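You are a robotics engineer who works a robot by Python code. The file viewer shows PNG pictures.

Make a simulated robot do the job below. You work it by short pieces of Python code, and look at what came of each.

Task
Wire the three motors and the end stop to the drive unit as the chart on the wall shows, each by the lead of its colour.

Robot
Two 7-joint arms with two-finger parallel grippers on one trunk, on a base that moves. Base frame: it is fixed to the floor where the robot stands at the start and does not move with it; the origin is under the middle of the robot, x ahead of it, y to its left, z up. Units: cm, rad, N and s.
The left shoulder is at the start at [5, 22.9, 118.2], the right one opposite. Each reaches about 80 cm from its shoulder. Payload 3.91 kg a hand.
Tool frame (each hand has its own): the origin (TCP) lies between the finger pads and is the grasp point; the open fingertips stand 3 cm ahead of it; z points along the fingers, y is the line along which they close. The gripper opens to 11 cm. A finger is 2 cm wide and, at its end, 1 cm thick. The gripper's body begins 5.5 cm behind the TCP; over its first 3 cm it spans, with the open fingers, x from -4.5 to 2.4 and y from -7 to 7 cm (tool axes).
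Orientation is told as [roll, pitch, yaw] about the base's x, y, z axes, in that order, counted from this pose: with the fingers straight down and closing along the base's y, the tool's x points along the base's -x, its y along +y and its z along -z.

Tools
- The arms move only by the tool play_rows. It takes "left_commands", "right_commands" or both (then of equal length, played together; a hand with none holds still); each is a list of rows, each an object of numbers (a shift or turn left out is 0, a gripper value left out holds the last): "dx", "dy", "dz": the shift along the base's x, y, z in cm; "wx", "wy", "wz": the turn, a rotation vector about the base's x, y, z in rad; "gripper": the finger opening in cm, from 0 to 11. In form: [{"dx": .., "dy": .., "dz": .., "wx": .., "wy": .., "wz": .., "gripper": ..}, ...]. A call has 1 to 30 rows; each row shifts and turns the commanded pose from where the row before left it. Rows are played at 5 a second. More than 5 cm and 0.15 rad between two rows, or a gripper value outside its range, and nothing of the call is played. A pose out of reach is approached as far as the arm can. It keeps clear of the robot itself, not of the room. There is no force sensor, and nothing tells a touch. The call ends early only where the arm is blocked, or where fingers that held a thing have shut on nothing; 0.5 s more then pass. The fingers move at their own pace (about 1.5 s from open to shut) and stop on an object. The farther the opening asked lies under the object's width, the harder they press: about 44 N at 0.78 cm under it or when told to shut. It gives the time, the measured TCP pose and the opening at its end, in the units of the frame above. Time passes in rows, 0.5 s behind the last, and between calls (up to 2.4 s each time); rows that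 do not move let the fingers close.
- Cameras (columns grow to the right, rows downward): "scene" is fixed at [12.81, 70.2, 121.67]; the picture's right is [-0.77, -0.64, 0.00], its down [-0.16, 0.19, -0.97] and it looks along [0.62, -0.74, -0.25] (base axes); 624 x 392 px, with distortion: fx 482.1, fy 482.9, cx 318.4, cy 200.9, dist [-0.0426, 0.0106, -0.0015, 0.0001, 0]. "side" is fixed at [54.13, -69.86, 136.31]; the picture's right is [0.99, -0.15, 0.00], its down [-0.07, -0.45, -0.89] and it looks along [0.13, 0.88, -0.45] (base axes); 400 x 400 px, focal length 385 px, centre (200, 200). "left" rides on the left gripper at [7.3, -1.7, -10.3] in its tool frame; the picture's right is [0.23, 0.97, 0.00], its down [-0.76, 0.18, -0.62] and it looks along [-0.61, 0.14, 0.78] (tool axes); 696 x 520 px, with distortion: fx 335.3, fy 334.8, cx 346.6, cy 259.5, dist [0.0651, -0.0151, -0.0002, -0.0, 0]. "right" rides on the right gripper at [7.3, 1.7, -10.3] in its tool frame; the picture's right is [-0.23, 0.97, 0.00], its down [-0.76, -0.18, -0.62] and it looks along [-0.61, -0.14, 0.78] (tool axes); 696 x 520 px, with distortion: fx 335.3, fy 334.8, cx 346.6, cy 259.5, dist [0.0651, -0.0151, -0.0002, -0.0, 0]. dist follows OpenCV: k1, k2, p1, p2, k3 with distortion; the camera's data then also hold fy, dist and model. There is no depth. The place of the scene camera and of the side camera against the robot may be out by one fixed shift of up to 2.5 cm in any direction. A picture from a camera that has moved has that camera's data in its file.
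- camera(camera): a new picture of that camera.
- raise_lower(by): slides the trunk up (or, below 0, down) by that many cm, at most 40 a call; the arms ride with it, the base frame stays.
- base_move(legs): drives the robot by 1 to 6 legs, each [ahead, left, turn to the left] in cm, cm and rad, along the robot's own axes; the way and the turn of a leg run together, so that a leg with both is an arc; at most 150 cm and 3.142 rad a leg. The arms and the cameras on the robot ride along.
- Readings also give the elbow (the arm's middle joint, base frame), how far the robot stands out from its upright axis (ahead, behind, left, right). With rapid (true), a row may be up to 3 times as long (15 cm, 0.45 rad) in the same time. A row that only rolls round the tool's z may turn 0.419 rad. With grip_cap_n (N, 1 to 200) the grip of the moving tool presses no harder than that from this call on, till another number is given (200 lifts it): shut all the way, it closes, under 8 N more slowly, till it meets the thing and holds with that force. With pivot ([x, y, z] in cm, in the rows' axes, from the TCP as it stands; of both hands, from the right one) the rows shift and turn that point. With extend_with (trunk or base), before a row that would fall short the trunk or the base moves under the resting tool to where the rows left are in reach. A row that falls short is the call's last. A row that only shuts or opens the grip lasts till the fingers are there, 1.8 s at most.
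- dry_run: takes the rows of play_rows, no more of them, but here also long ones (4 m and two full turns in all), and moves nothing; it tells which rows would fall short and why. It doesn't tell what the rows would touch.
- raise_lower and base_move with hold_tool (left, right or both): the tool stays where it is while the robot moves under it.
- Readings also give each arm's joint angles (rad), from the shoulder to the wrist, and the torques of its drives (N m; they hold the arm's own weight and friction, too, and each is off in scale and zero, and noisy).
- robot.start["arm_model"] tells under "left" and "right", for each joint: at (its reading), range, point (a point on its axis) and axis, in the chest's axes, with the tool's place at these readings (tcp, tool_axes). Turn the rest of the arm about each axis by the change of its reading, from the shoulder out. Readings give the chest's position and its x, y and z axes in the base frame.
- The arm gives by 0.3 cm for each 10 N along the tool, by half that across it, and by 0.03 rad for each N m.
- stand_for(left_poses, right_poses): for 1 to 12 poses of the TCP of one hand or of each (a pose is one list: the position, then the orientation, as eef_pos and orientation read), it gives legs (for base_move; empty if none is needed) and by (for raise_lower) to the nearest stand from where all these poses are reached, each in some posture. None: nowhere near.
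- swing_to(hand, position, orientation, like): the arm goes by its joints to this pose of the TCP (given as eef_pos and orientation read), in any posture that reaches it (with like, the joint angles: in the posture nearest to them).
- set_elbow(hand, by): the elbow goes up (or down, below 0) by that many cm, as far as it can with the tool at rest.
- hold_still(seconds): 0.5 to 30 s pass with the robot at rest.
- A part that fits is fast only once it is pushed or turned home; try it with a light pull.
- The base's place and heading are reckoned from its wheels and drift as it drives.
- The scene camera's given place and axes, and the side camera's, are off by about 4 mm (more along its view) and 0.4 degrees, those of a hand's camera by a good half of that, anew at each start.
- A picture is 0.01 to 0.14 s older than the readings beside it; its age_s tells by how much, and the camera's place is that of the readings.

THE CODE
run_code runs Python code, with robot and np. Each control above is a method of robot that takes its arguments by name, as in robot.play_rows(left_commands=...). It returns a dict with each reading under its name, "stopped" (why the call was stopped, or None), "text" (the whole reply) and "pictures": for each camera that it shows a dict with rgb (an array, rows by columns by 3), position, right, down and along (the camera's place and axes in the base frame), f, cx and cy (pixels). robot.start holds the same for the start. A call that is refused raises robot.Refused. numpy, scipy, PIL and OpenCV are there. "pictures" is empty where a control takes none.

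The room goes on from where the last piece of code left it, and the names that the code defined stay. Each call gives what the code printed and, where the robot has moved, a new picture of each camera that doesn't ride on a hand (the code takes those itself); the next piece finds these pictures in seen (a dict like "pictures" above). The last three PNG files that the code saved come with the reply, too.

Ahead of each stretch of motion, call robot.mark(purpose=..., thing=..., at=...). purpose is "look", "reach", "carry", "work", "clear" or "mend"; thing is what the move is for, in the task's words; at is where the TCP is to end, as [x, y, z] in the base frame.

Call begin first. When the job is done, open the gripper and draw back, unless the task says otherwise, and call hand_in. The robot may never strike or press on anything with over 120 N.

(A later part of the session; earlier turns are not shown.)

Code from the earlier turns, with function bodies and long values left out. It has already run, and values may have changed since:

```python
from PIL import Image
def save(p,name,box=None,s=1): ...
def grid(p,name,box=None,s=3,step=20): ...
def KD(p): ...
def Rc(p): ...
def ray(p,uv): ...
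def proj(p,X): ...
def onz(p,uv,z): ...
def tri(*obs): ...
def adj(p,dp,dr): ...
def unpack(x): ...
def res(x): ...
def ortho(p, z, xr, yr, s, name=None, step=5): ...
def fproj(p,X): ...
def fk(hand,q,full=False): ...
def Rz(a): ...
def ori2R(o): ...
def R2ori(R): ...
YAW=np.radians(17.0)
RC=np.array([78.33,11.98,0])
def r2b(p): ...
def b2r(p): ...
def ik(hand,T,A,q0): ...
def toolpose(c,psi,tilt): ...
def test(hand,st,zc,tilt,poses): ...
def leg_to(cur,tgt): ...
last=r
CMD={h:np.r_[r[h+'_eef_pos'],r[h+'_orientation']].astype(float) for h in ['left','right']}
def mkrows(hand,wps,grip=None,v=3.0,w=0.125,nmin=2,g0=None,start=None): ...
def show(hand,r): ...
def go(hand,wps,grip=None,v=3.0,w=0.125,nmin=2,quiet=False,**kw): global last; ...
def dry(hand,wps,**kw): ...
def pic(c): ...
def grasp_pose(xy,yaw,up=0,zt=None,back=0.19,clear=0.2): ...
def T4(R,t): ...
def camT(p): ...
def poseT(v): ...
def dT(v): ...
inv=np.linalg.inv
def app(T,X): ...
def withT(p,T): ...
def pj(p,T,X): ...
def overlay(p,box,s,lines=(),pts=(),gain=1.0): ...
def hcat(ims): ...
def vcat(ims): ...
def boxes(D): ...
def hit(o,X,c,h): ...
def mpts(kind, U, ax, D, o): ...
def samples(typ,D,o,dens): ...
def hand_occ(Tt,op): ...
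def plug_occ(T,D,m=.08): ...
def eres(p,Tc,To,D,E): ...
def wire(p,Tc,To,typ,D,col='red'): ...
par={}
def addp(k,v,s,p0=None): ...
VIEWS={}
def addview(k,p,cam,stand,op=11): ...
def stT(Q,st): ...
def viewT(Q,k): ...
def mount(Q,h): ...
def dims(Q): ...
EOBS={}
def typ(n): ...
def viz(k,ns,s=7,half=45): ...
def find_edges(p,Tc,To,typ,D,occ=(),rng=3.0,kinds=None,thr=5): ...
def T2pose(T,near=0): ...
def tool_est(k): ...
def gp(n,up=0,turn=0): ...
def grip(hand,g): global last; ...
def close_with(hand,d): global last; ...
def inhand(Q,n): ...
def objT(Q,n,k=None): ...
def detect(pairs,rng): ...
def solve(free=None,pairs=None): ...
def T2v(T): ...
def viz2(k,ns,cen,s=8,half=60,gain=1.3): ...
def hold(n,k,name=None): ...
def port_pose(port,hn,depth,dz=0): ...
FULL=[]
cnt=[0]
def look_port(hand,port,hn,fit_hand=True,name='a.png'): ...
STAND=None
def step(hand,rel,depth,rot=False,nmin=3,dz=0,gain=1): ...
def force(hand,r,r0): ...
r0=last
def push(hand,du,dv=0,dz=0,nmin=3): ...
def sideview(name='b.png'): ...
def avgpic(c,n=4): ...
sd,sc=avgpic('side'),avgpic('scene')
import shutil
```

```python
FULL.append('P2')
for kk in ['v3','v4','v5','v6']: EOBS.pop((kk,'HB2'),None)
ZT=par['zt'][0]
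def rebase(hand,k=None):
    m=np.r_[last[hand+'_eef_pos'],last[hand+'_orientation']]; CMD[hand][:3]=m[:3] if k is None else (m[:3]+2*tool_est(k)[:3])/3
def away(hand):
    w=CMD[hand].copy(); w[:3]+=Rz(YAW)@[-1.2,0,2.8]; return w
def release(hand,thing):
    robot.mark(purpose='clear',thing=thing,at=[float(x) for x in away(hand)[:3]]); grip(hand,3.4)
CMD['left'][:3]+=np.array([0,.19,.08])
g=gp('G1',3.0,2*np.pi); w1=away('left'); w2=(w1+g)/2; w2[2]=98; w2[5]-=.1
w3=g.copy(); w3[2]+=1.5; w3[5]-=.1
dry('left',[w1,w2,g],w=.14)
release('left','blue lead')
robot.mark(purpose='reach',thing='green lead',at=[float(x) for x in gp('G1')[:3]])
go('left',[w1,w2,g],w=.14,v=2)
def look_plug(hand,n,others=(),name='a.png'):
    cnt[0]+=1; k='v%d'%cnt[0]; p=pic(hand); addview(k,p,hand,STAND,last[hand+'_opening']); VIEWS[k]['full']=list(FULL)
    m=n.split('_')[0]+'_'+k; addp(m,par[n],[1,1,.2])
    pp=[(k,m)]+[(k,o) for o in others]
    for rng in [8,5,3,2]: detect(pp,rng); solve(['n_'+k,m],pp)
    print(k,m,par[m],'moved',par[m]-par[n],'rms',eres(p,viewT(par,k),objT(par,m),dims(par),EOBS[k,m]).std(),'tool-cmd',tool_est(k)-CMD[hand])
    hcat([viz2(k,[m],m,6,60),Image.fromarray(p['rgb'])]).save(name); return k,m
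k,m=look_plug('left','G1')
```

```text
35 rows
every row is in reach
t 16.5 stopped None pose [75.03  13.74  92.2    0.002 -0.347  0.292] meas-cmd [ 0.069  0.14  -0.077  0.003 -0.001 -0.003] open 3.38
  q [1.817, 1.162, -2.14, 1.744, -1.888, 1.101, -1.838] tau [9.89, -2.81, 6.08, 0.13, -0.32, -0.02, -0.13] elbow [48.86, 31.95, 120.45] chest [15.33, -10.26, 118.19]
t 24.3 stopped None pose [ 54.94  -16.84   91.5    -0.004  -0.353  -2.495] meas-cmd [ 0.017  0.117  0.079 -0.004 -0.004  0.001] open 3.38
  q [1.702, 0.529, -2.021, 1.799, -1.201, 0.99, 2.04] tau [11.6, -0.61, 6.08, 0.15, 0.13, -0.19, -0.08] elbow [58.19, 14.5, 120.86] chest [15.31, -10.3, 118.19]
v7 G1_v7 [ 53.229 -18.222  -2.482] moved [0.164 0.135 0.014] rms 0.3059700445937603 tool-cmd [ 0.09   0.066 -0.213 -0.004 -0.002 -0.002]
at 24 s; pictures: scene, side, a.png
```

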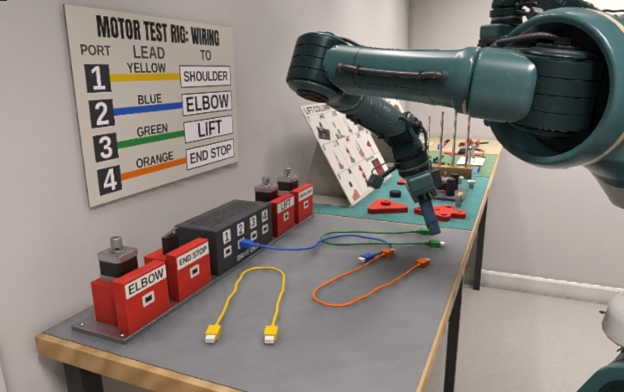

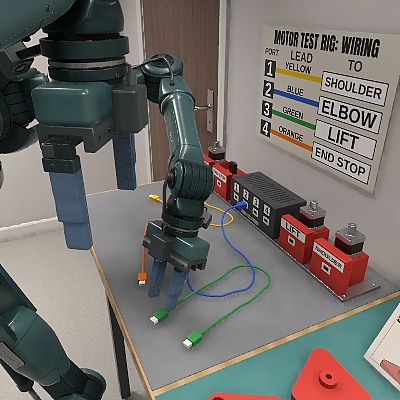

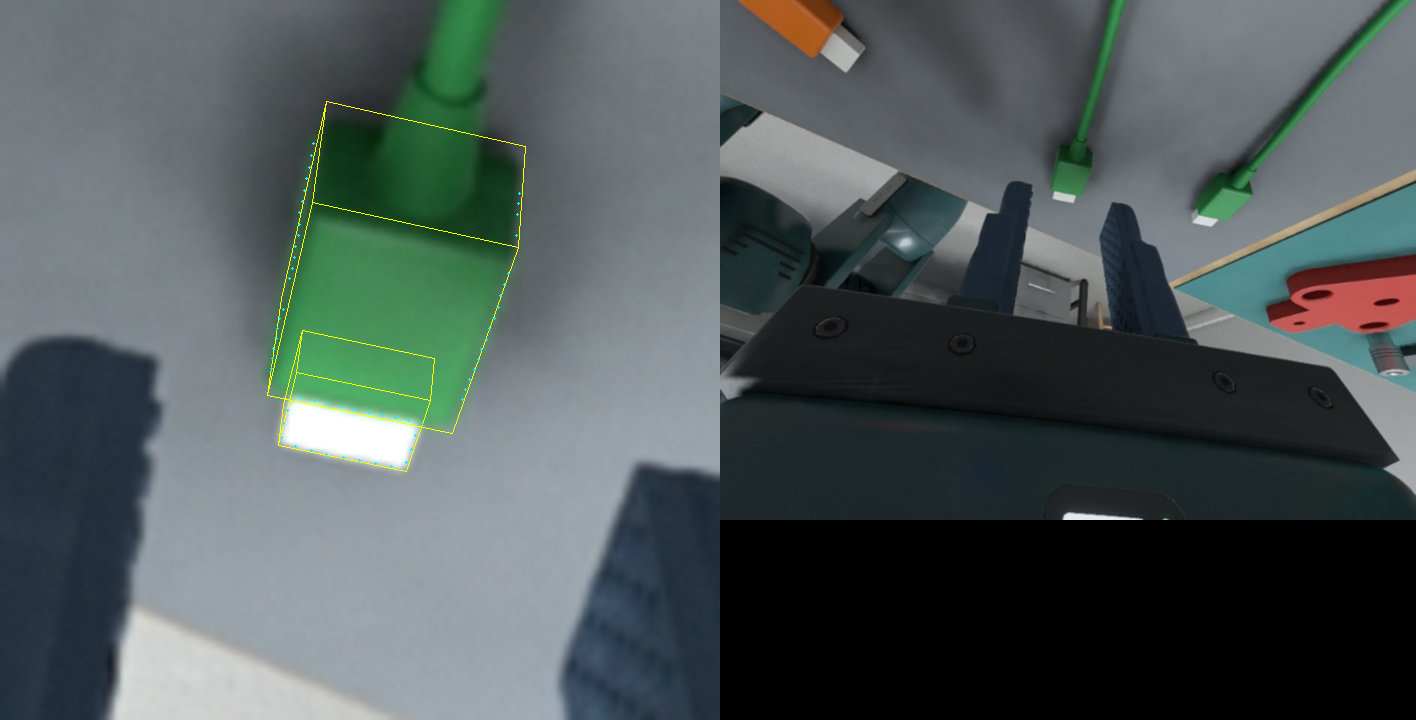

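```python
pp=[(k,m),(k,'O1'),(k,'G2')]
for rng in [5,3,2]: detect(pp,rng); solve(['n_'+k,m],pp)
print(par[m]-par['G1'],tool_est(k)-CMD['left'],par['n_'+k])
vcat([hcat([viz2(k,[m],m,6,60),viz2('hB2',['B2'],'B2',6,60,1.8)]),hcat([viz2(k,['G2'],'G2',6,60),viz2(k,['O1'],'O1',6,60)])]).save('a.png')
sd,sc=avgpic('side'),avgpic('scene')
ims=[]
for p,kk in[(sd,'0side'),(sc,'0scene')]:
    c=pj(p,viewT(par,kk),objT(par,m)[:3,3])[0]; ims.append(overlay(p,(c[0]-20,c[1]-20,c[0]+20,c[1]+20),16,wire(p,viewT(par,kk),objT(par,m),'plug',dims(par))))
hcat(ims).save('b.png')
```

```text
[0.036 0.012 0.008] [ 0.052  0.03  -0.106 -0.004 -0.003 -0.003] [-0.007  0.098 -0.009 -0.002 -0.001  0.001]
at 24 s; pictures: a.png, b.png
```

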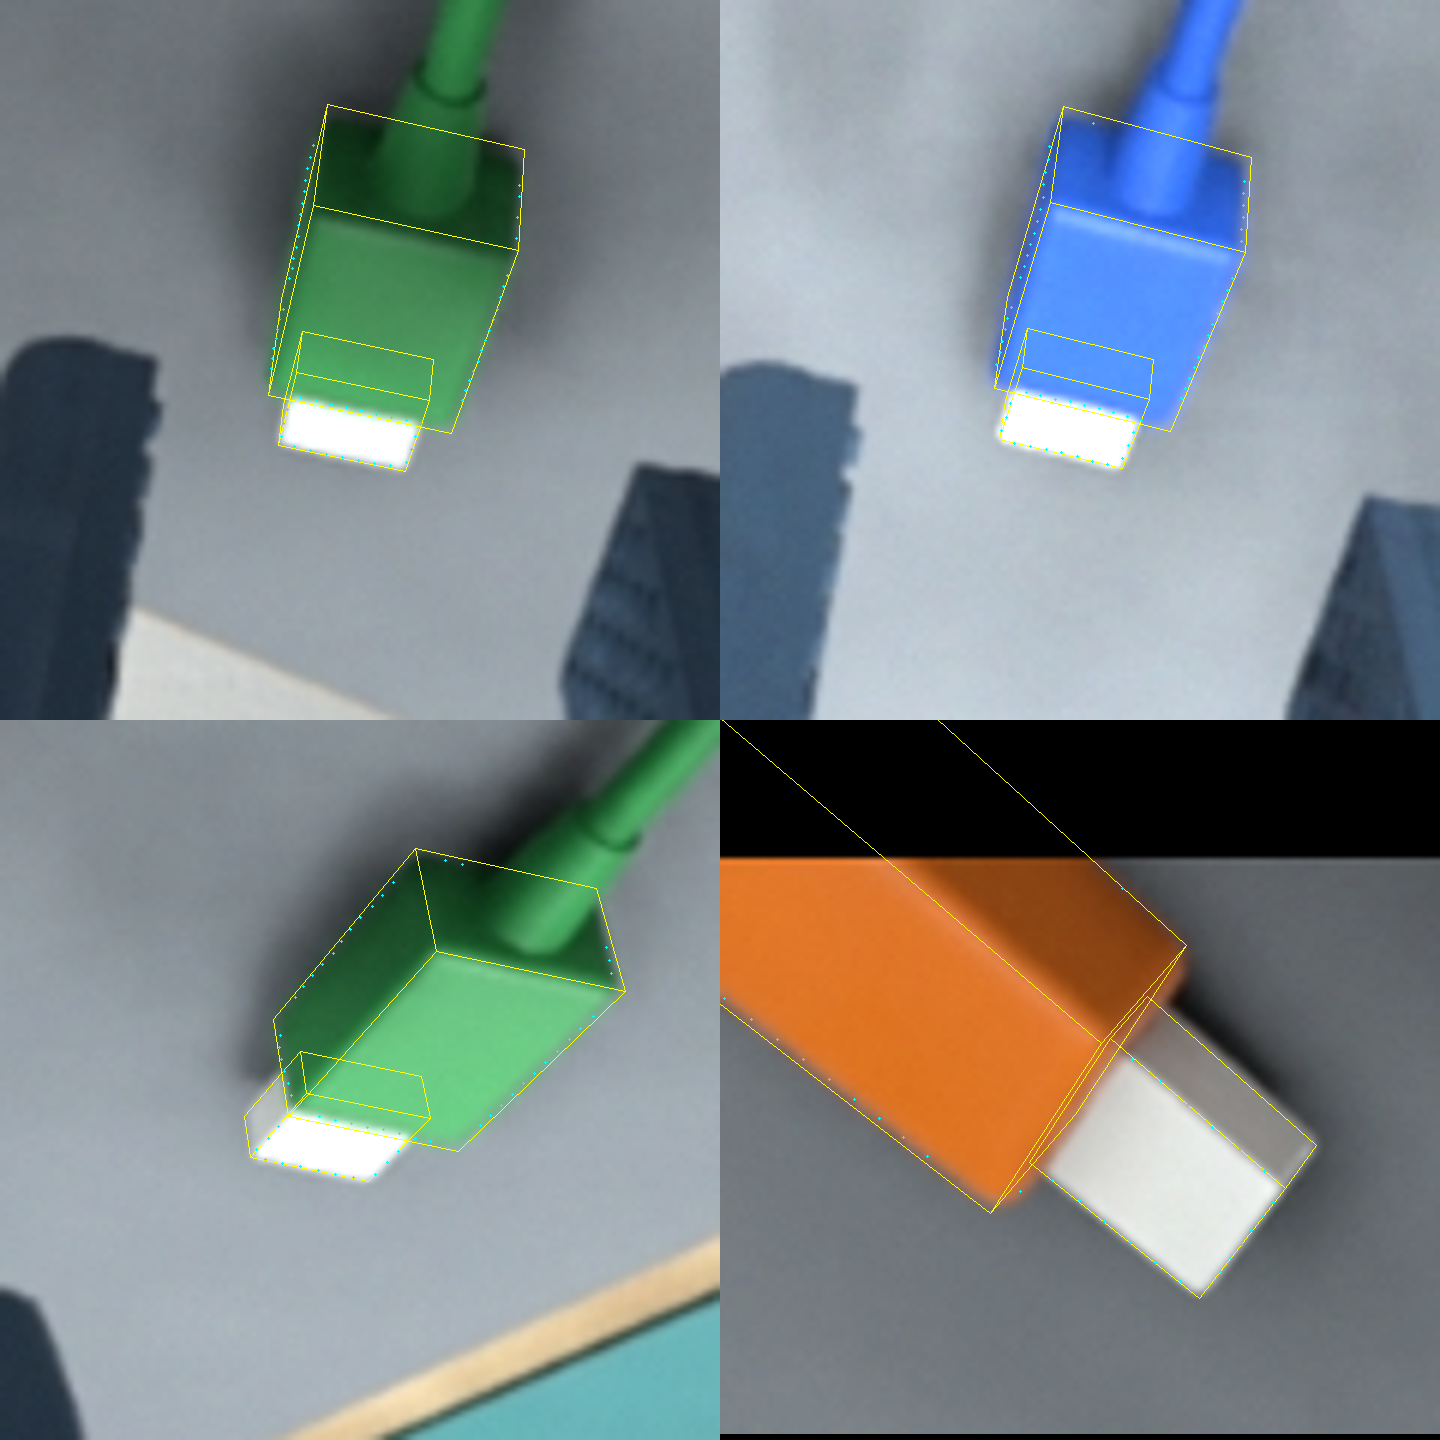

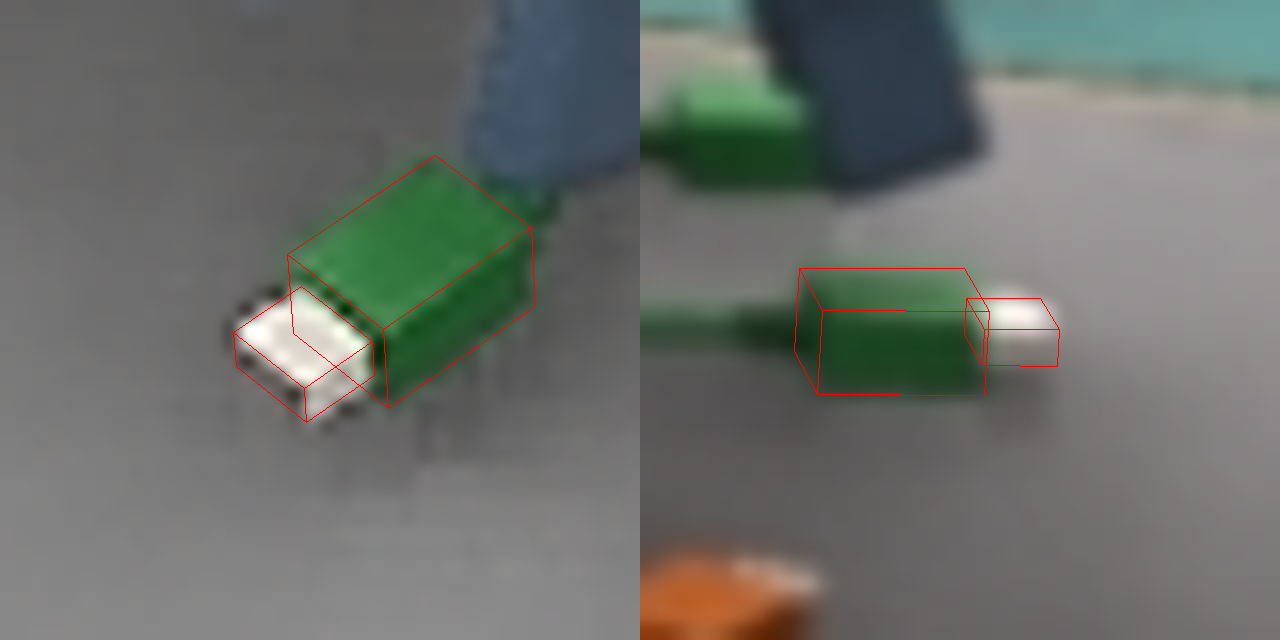

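```python
def take(hand,k,m,turn=0,others=(),name='a.png'):
    te=tool_est(k); CMD[hand][:3]+=.6*(te-CMD[hand])[:3]
    go(hand,[gp(m,0,turn)],v=1.3)
    cnt[0]+=1; k2='v%d'%cnt[0]; addview(k2,pic(hand),hand,STAND,last[hand+'_opening']); VIEWS[k2]['full']=list(FULL)
    pp=[(k2,m)]+[(k2,o) for o in others]; p0=[x for x in EOBS if x[0]==k]
    for rng in [6,3,2]: detect(pp,rng); solve(['n_'+k2,'n_'+k,m],pp+p0)
    d=tool_est(k2)-gp(m,0,turn); dl=Rz(-par[m][2])@d[:3]; print('tool-goal (plug axes)',dl,d[3:])
    if dl[0]>.2 or dl[0]<-.4 or abs(dl[1])>.3 or abs(dl[2])>.2:
        viz2(k2,[m],m).save(name); raise RuntimeError('off')
    grip(hand,0)
    cnt[0]+=1; k3='v%d'%cnt[0]; addview(k3,pic(hand),hand,STAND,last[hand+'_opening'])
    VIEWS[k3]['T']=VIEWS[k2]['T']; par['n_'+k3]=par['n_'+k2].copy()
    hn=hold(m,k3); viz2(k3,[hn],hn).save(name)
    assert 1.4<last[hand+'_opening']<1.75
    return hn
def plug_at(hn,u,v,z,psi):
    g=par['rig']; T=T4(Rz(g[3]+np.radians(psi)),np.r_[g[:2],0]+Rz(g[3])@[u,v,z])
    return T2pose(T@inv(inhand(par,hn)),g[3]+np.radians(psi))
hn=take('left',k,m,2*np.pi,['G2','O1'],'c.png')
wps=[plug_at(hn,-32.7,-20.5,88,195),plug_at(hn,-30,-11,91.5,158),plug_at(hn,-23,-3,92.2,108),plug_at(hn,-14,-1,92,52),plug_at(hn,-6.5,-2.4,91,8),port_pose('P3',hn,-2.0)]
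dry('left',wps,w=.14)
robot.mark(purpose='carry',thing='green lead to port 3',at=[float(x) for x in port_pose('P3',hn,0)[:3]])
go('left',wps,w=.14,v=2.5)
k,rel=look_port('left','P3',hn); sideview();
```

```text
t 25.4 stopped None pose [ 54.98  -16.97   88.48   -0.003  -0.353  -2.49 ] meas-cmd [ 0.032 -0.04   0.059 -0.003 -0.004 -0.002] open 3.38
  q [1.644, 0.508, -2.047, 1.766, -1.241, 0.941, 2.037] tau [12.46, -0.07, 5.75, 0.44, 0.06, -0.13, -0.11] elbow [58.24, 13.97, 119.53] chest [15.32, -10.3, 118.19]
tool-goal (plug axes) [ 0.065  0.113 -0.01 ] [-0.002 -0.003  0.001]
t 26.2 stopped None pose [ 54.97  -16.97   88.49   -0.003  -0.353  -2.49 ] meas-cmd [ 0.022 -0.04   0.069 -0.003 -0.004 -0.002] open 1.58
  q [1.644, 0.508, -2.047, 1.766, -1.241, 0.941, 2.037] tau [11.65, -0.31, 5.54, 0.4, 0.1, -0.03, -0.19] elbow [58.24, 13.97, 119.53] chest [15.32, -10.3, 118.19]
in hand from table [-0.074 -0.108 -0.006  0.002  0.003 -0.   ]
in hand fitted [-0.051  0.014  0.    -0.001  0.007  0.001] [0.075 0.021 0.053 0.01  0.011 0.01 ]
29 rows
every row is in reach
t 32.6 stopped None pose [74.72   8.73  92.34  -0.001 -0.356  0.299] meas-cmd [ 0.014  0.068  0.067 -0.002  0.001  0.004] open 1.6
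  q [1.822, 1.033, -2.159, 1.758, -1.89, 1.11, -1.691] tau [10.7, -1.84, 5.89, 0.0, -0.45, 0.0, -0.08] elbow [51.58, 29.06, 121.46] chest [15.32, -10.29, 118.21]
v10 plug in port frame [-1.899 -0.008 -0.074 -0.    -0.009  0.004] tip [-0.937 -0.004 -0.065] 
  in hand [-0.054  0.026 -0.018 -0.    -0.003  0.001] cam noise [-0.045 -0.055  0.059  0.001  0.002  0.   ] sd [0.013 0.023 0.006]
at 33 s; pictures: scene, side, c.png, a.png, b.png
```

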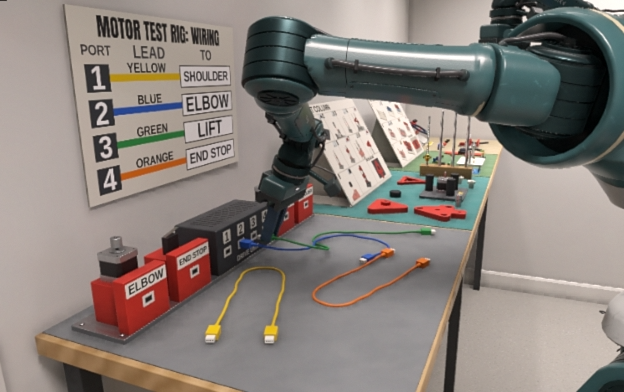

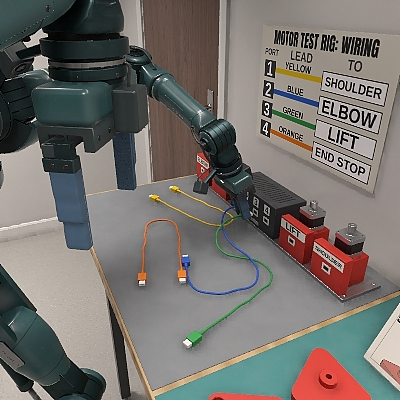

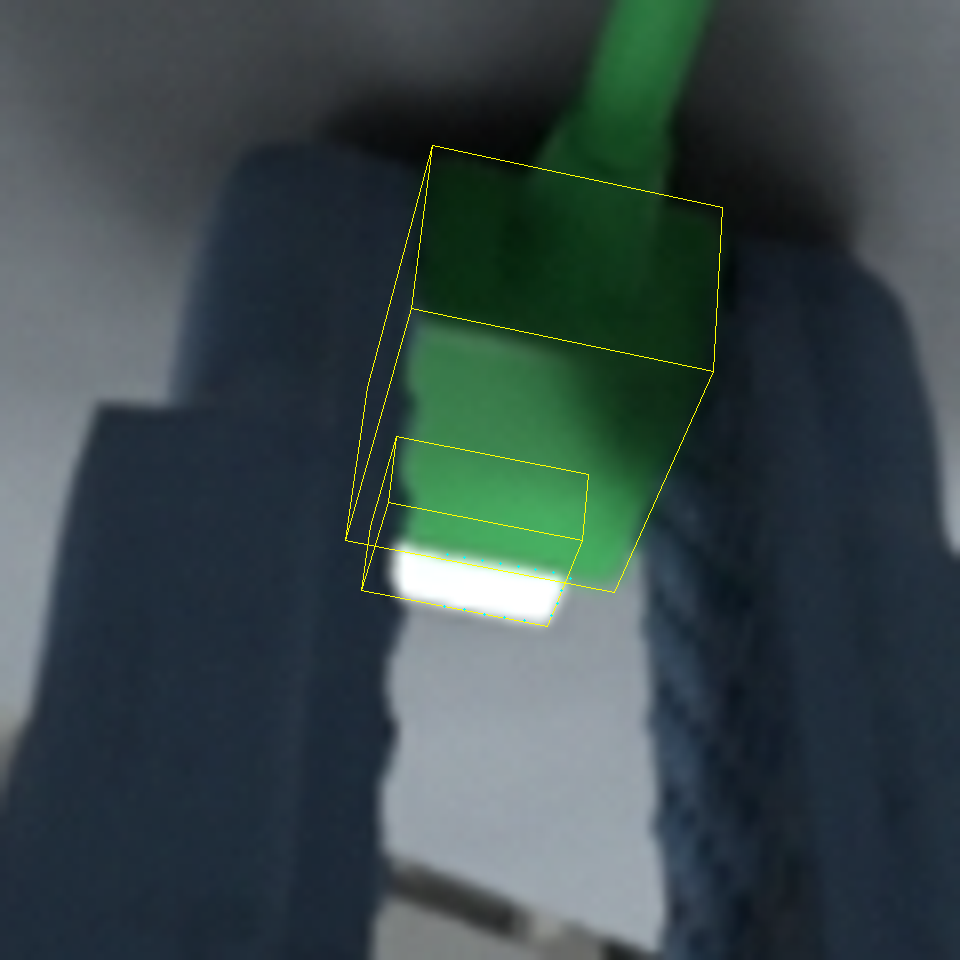

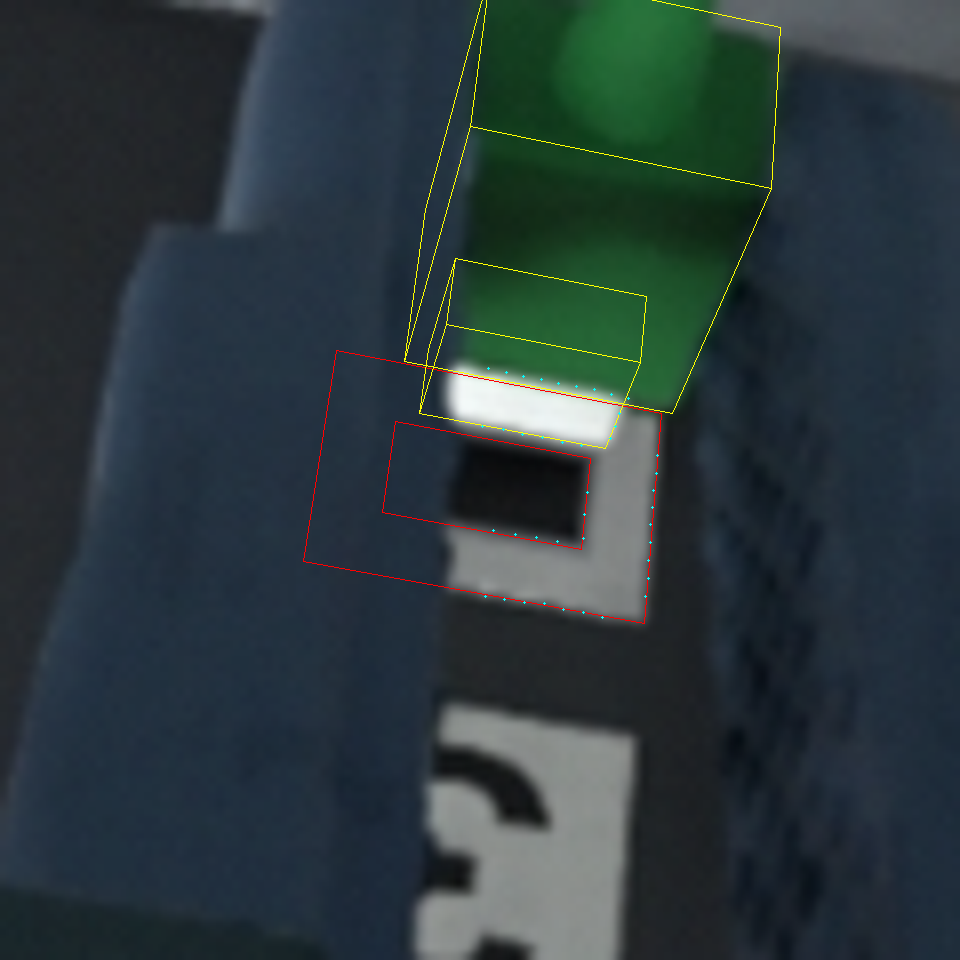

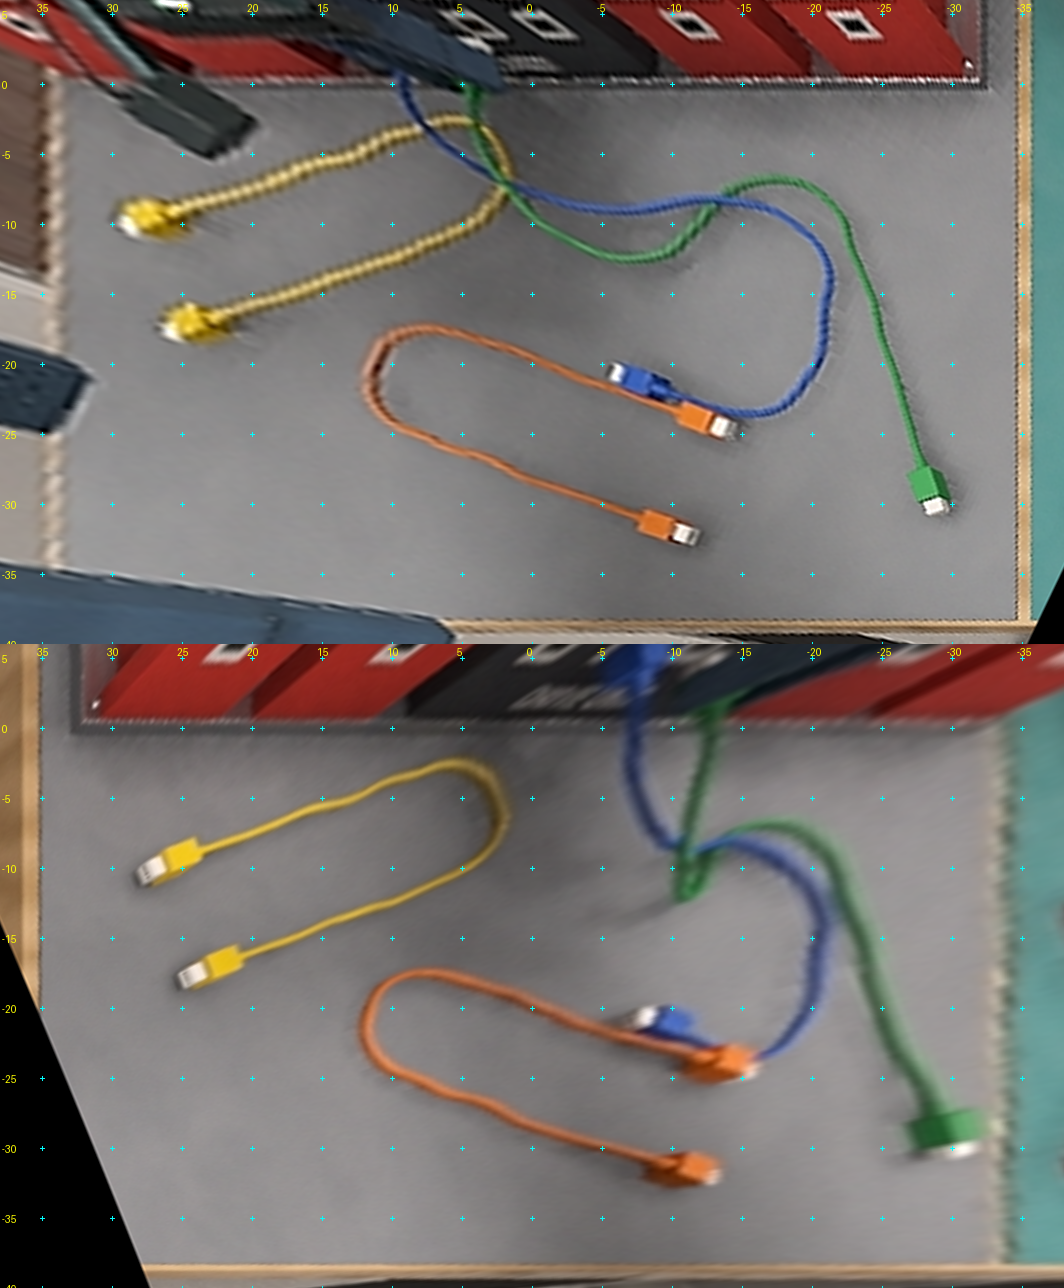

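```python
def tipof(rel): return app(rel,[par['dim'][3],0,0])[0]
def insert(hand,port,hn,rel,thing):
    global r0
    step(hand,rel,-1.3,rot=True); k,rel=look_port(hand,port,hn); ims=[viz2(k,[port,hn],port,5,50)]
    t=tipof(rel)
    if max(abs(t[1]),abs(t[2]))>.07:
        step(hand,rel,-1.08,nmin=2,gain=.8); k,rel=look_port(hand,port,hn); t=tipof(rel)
        if max(abs(t[1]),abs(t[2]))>.08: raise RuntimeError('not lined up')
    r0=last
    robot.mark(purpose='work',thing=thing,at=[float(x) for x in port_pose(port,hn,0)[:3]])
    step(hand,rel,-0.4,gain=.7); F=force(hand,last,r0); print('force',F)
    k,rel=look_port(hand,port,hn,False); EOBS.pop((k,hn),None); ims.append(viz2(k,[port,hn],port,5,50))
    if rel[0,3]<-.75: hcat(ims).save('a.png'); raise RuntimeError('did not enter')
    push(hand,1.3,nmin=4); F=force(hand,last,r0); print('force',F)
    k,rel=look_port(hand,port,hn,False); EOBS.pop((k,hn),None); d1=rel[0,3]
    if d1<-.15: hcat(ims+[viz2(k,[port,hn],port,5,50)]).save('a.png'); raise RuntimeError('not home')
    push(hand,-(0.9-d1)-.27); F=force(hand,last,r0); print('pull force',F)
    k,rel=look_port(hand,port,hn,False); EOBS.pop((k,hn),None); ims.append(viz2(k,[port,hn],port,5,50))
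    print('DEPTH pressed %.3f pulled %.3f'%(d1,rel[0,3])); hcat(ims).save('a.png')
    return k,rel
k,rel=insert('left','P3',hn,rel,'green lead into port 3')
```

```text
t 33.5 stopped None pose [75.35   9.01  92.44  -0.004 -0.347  0.292] meas-cmd [ 0.053  0.15   0.071 -0.005  0.001  0.   ] open 1.6
  q [1.82, 1.028, -2.162, 1.728, -1.868, 1.091, -1.728] tau [9.96, -2.69, 5.75, -0.39, -0.4, -0.06, -0.19] elbow [51.55, 28.87, 121.67] chest [15.31, -10.21, 118.38]
v11 plug in port frame [-1.325 -0.006 -0.029 -0.006  0.004 -0.004] tip [-0.363 -0.01  -0.033] 
  in hand [-0.052  0.024 -0.02  -0.001  0.002  0.002] cam noise [-0.09   0.018  0.087 -0.     0.003  0.   ] sd [0.014 0.023 0.007]
t 34.5 stopped None pose [75.95   9.31  92.64  -0.005 -0.341  0.291] meas-cmd [-0.229  0.173  0.248 -0.006  0.007 -0.001] open 1.6
  q [1.813, 1.019, -2.157, 1.693, -1.847, 1.086, -1.761] tau [10.76, -2.11, 6.18, -2.45, -1.07, -0.07, -0.15] elbow [51.57, 28.69, 121.61] chest [15.27, -10.23, 118.38]
force [4.47  0.56  0.018]
v12 plug in port frame [-0.637  0.02   0.005 -0.006  0.01  -0.005] tip [ 0.324  0.014 -0.004] 
  in hand [-0.052  0.024 -0.02  -0.001  0.002  0.002] cam noise [-0.146 -0.087  0.077  0.001  0.002 -0.001] sd [0.013 0.022 0.007]
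t 35.4 stopped None pose [76.66   9.4   92.58  -0.003 -0.323  0.285] meas-cmd [-0.763 -0.117  0.188 -0.004  0.025 -0.007] open 1.57
  q [1.803, 1.005, -2.149, 1.642, -1.803, 1.082, -1.813] tau [14.99, -0.05, 8.13, -7.49, -3.61, -0.9, -0.1] elbow [52.05, 28.42, 121.77] chest [15.14, -10.26, 118.41]
force [18.238  0.74   2.085]
v13 plug in port frame [ 0.031 -0.006 -0.01  -0.003  0.029 -0.007] tip [ 0.992 -0.012 -0.037] 
  in hand [-0.052  0.024 -0.02  -0.001  0.002  0.002] cam noise [-0.023 -0.034  0.142 -0.     0.002 -0.001] sd [0.013 0.021 0.006]
t 36.5 stopped None pose [76.47   9.46  92.5   -0.007 -0.352  0.292] meas-cmd [ 0.137  0.276  0.108 -0.008 -0.004  0.   ] open 1.57
  q [1.806, 1.018, -2.15, 1.677, -1.854, 1.08, -1.768] tau [9.8, -2.14, 5.49, 0.76, 0.16, 0.43, -0.09] elbow [51.87, 28.6, 121.56] chest [15.44, -10.21, 118.42]
pull force [-4.512  1.965  2.416]
v14 plug in port frame [ 0.035 -0.002 -0.017 -0.007 -0.    -0.005] tip [ 0.996 -0.007 -0.017] 
  in hand [-0.052  0.024 -0.02  -0.001  0.002  0.002] cam noise [-0.09  -0.051  0.119  0.     0.002  0.001] sd [0.013 0.021 0.006]
DEPTH pressed 0.031 pulled 0.035
at 37 s; pictures: scene, side, a.png
```

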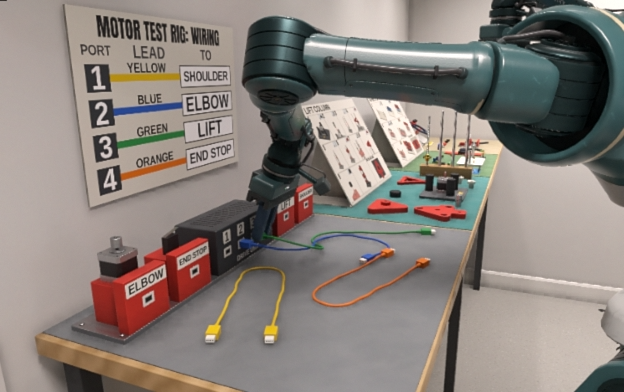

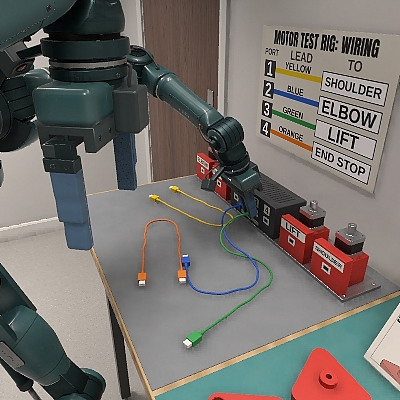

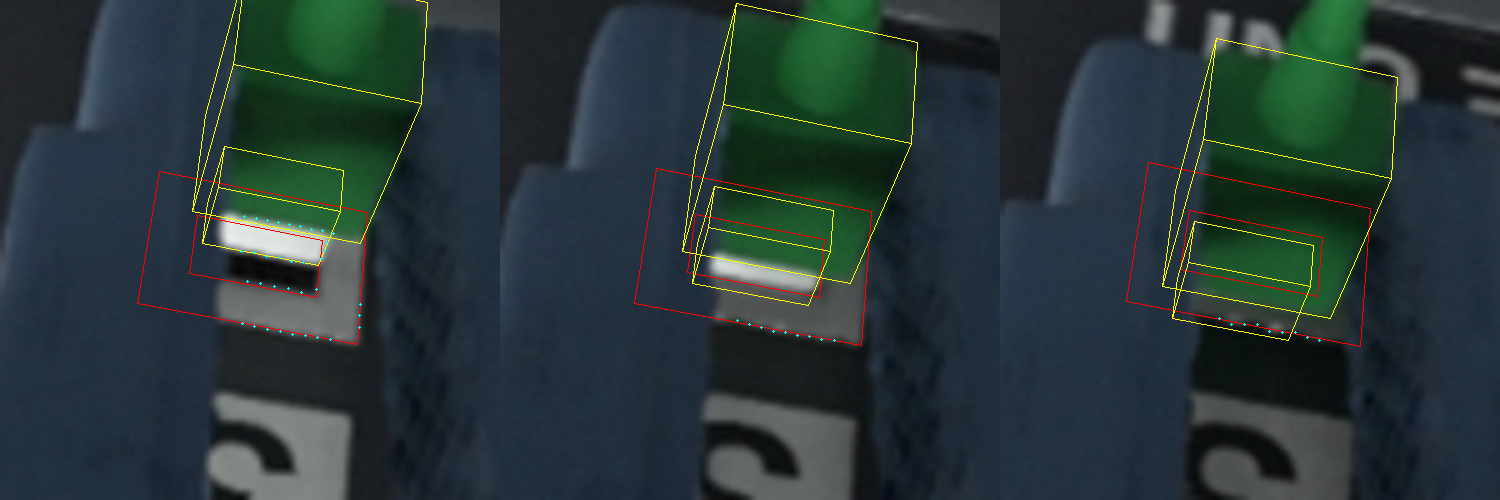

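```python
FULL.append('P3')
release('left','green lead')
g=gp('Y2',3.0); w1=away('left'); w2=(w1+g)/2; w2[2]=96.5; w2[:3]+=Rz(YAW)@[-2.5,0,0]
dry('left',[w1,w2,g])
robot.mark(purpose='reach',thing='yellow lead',at=[float(x) for x in gp('Y2')[:3]])
go('left',[w1,w2,g],w=.135,v=2.5)
k,m=look_plug('left','Y2',['Y1','ELBOW','STOP'])
```

```text
t 37.3 stopped None pose [76.51   9.43  92.53   0.003 -0.348  0.289] meas-cmd [ 0.177  0.246  0.138  0.002 -0.    -0.003] open 3.33
  q [1.806, 1.014, -2.152, 1.681, -1.854, 1.087, -1.765] tau [10.32, -2.41, 6.0, -1.02, -0.32, -0.01, -0.16] elbow [51.97, 28.4, 121.62] chest [15.39, -10.29, 118.39]
21 rows
every row is in reach
t 42.2 stopped None pose [61.91  33.34  91.54  -0.004 -0.345  2.253] meas-cmd [-0.138  0.215  0.119 -0.004  0.004 -0.001] open 3.33
  q [1.834, 1.567, -2.105, 1.682, -1.752, 1.614, -0.435] tau [5.07, -3.17, 5.54, -0.07, -0.18, 0.33, -0.07] elbow [38.76, 38.69, 117.22] chest [15.35, -10.27, 117.96]
v15 Y2_v15 [60.586 34.897  2.229] moved [ 0.007 -0.032 -0.026] rms 0.36556262399326805 tool-cmd [-0.06   0.17  -0.122 -0.004  0.004 -0.003]
at 42 s; pictures: scene, side, a.png
```

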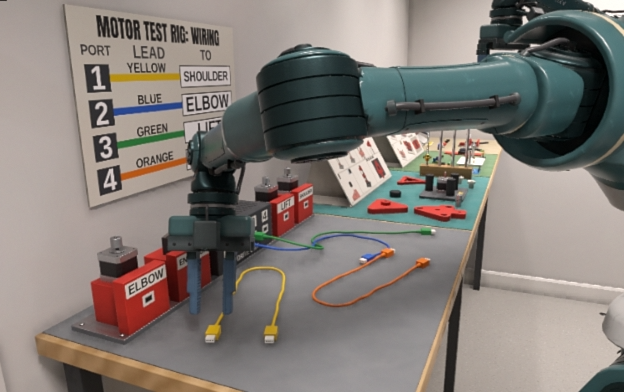

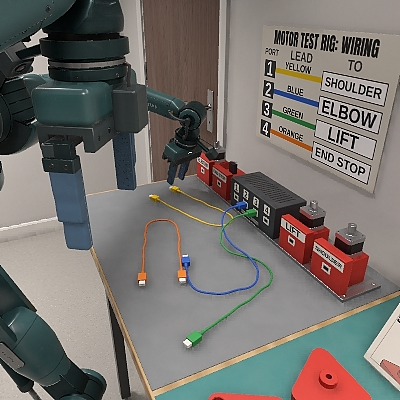

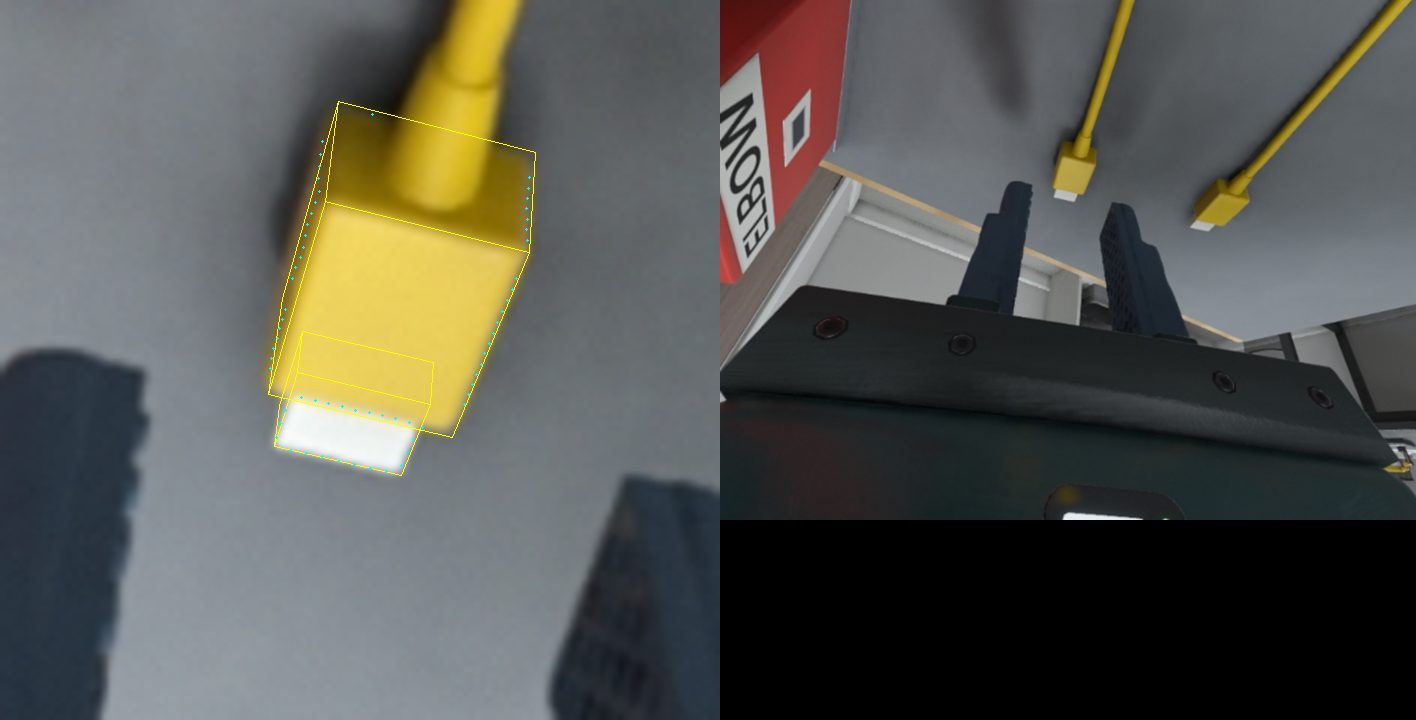

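```python
hn=take('left',k,m,0,['Y1','ELBOW'],'c.png')
wps=[plug_at(hn,*a) for a in [(-10.5,26,90,105),(-9,18,101,62),(-6.5,4,105,20),(-6.5,-12,100.5,-6),(-6.5,-24.5,92,-6)]]+[port_pose('SHOULDER',hn,-2.0)]
dry('left',wps+[port_pose('SHOULDER',hn,1.5)])
```

```text
t 43.4 stopped None pose [61.95  33.    88.57  -0.003 -0.35   2.226] meas-cmd [-0.059 -0.056  0.149 -0.003 -0.001 -0.003] open 3.33
  q [1.766, 1.531, -2.14, 1.662, -1.752, 1.511, -0.429] tau [5.39, -2.34, 5.73, -0.37, -0.26, 0.23, -0.19] elbow [39.66, 37.96, 117.23] chest [15.36, -10.27, 117.96]
tool-goal (plug axes) [-0.034  0.034 -0.059] [-0.002  0.001 -0.004]
t 44.2 stopped None pose [61.93  33.03  88.56  -0.002 -0.348  2.228] meas-cmd [-0.079 -0.026  0.139 -0.002  0.001 -0.001] open 1.57
  q [1.766, 1.531, -2.14, 1.662, -1.754, 1.511, -0.429] tau [6.01, -2.41, 5.52, 0.13, -0.2, 0.35, -0.18] elbow [39.66, 37.96, 117.23] chest [15.36, -10.27, 117.96]
in hand from table [ 0.038 -0.017  0.055  0.002 -0.001  0.005]
in hand fitted [ 0.018  0.01   0.059  0.001 -0.007 -0.001] [0.068 0.02  0.049 0.01  0.01  0.01 ]
28 rows
every row is in reach
at 44 s; pictures: scene, side, c.png
```

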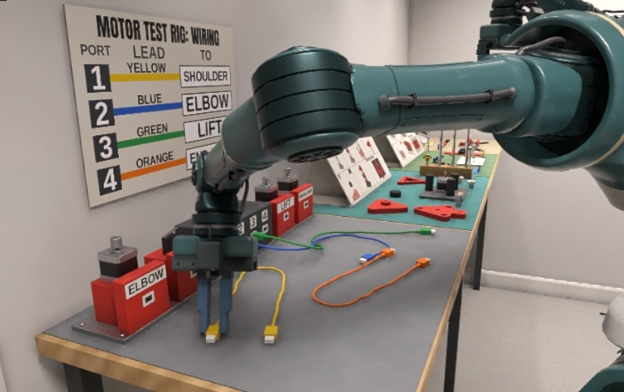

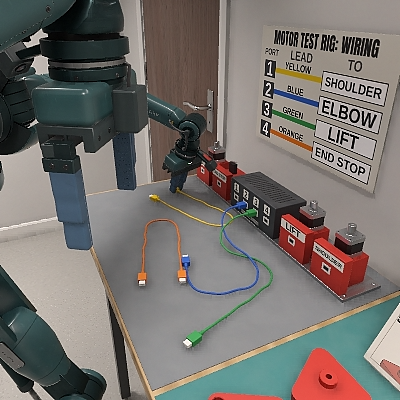

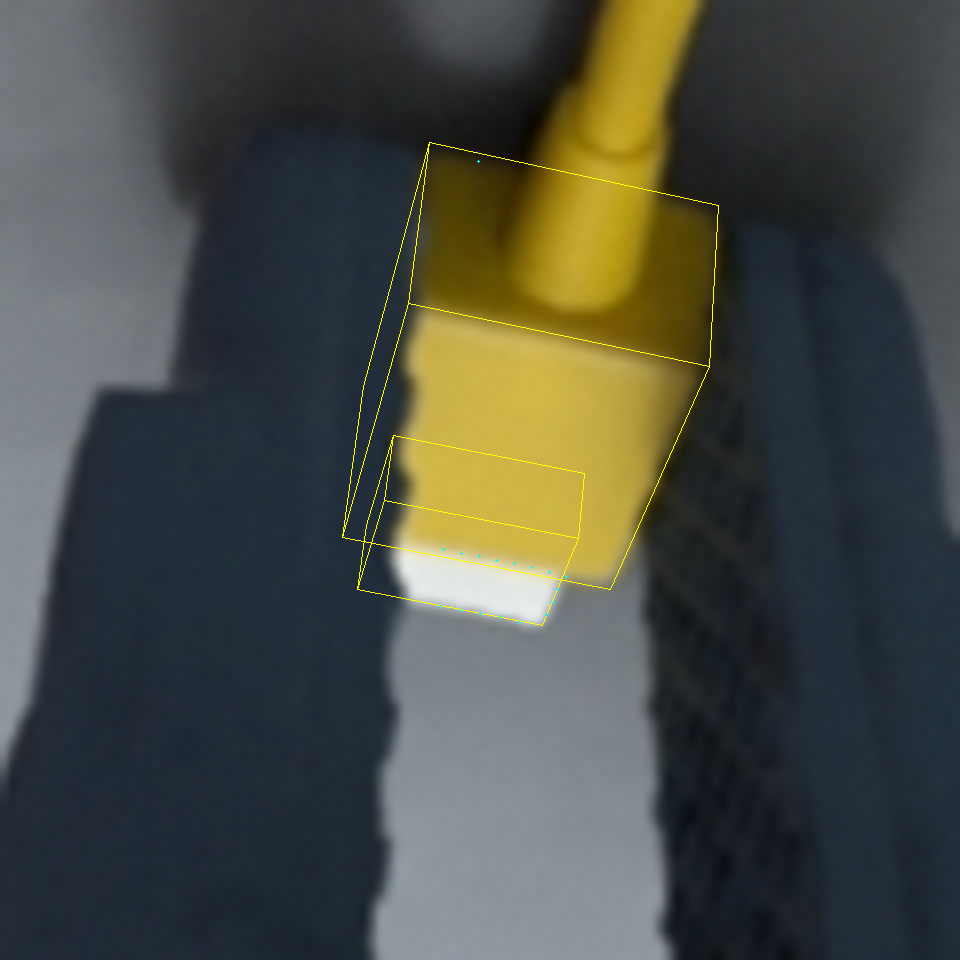

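```python
robot.mark(purpose='carry',thing='yellow lead to the shoulder motor',at=[float(x) for x in port_pose('SHOULDER',hn,0)[:3]])
go('left',wps,v=2.8)
k,rel=look_port('left','SHOULDER',hn); sideview(); save(VIEWS[k]['p'],'c.png',s=1.3)
```

```text
t 50.3 stopped None pose [ 81.86  -15.17   92.45   -0.005  -0.336   0.296] meas-cmd [-0.093 -0.003  0.202 -0.004  0.006 -0.001] open 1.57
  q [1.552, 0.265, -1.838, 0.948, -1.763, 1.253, -1.766] tau [15.8, 0.2, 4.64, -0.01, -0.47, -0.13, -0.14] elbow [58.17, 6.11, 116.82] chest [15.34, -10.28, 118.06]
v18 plug in port frame [-2.043 -0.177  0.022 -0.004 -0.002 -0.002] tip [-1.081 -0.18   0.024] 
  in hand [ 0.03   0.017  0.052  0.001 -0.016  0.   ] cam noise [-0.121 -0.109  0.025  0.001 -0.    -0.002] sd [0.02  0.025 0.027]
at 51 s; pictures: scene, side, a.png, b.png, c.png
```

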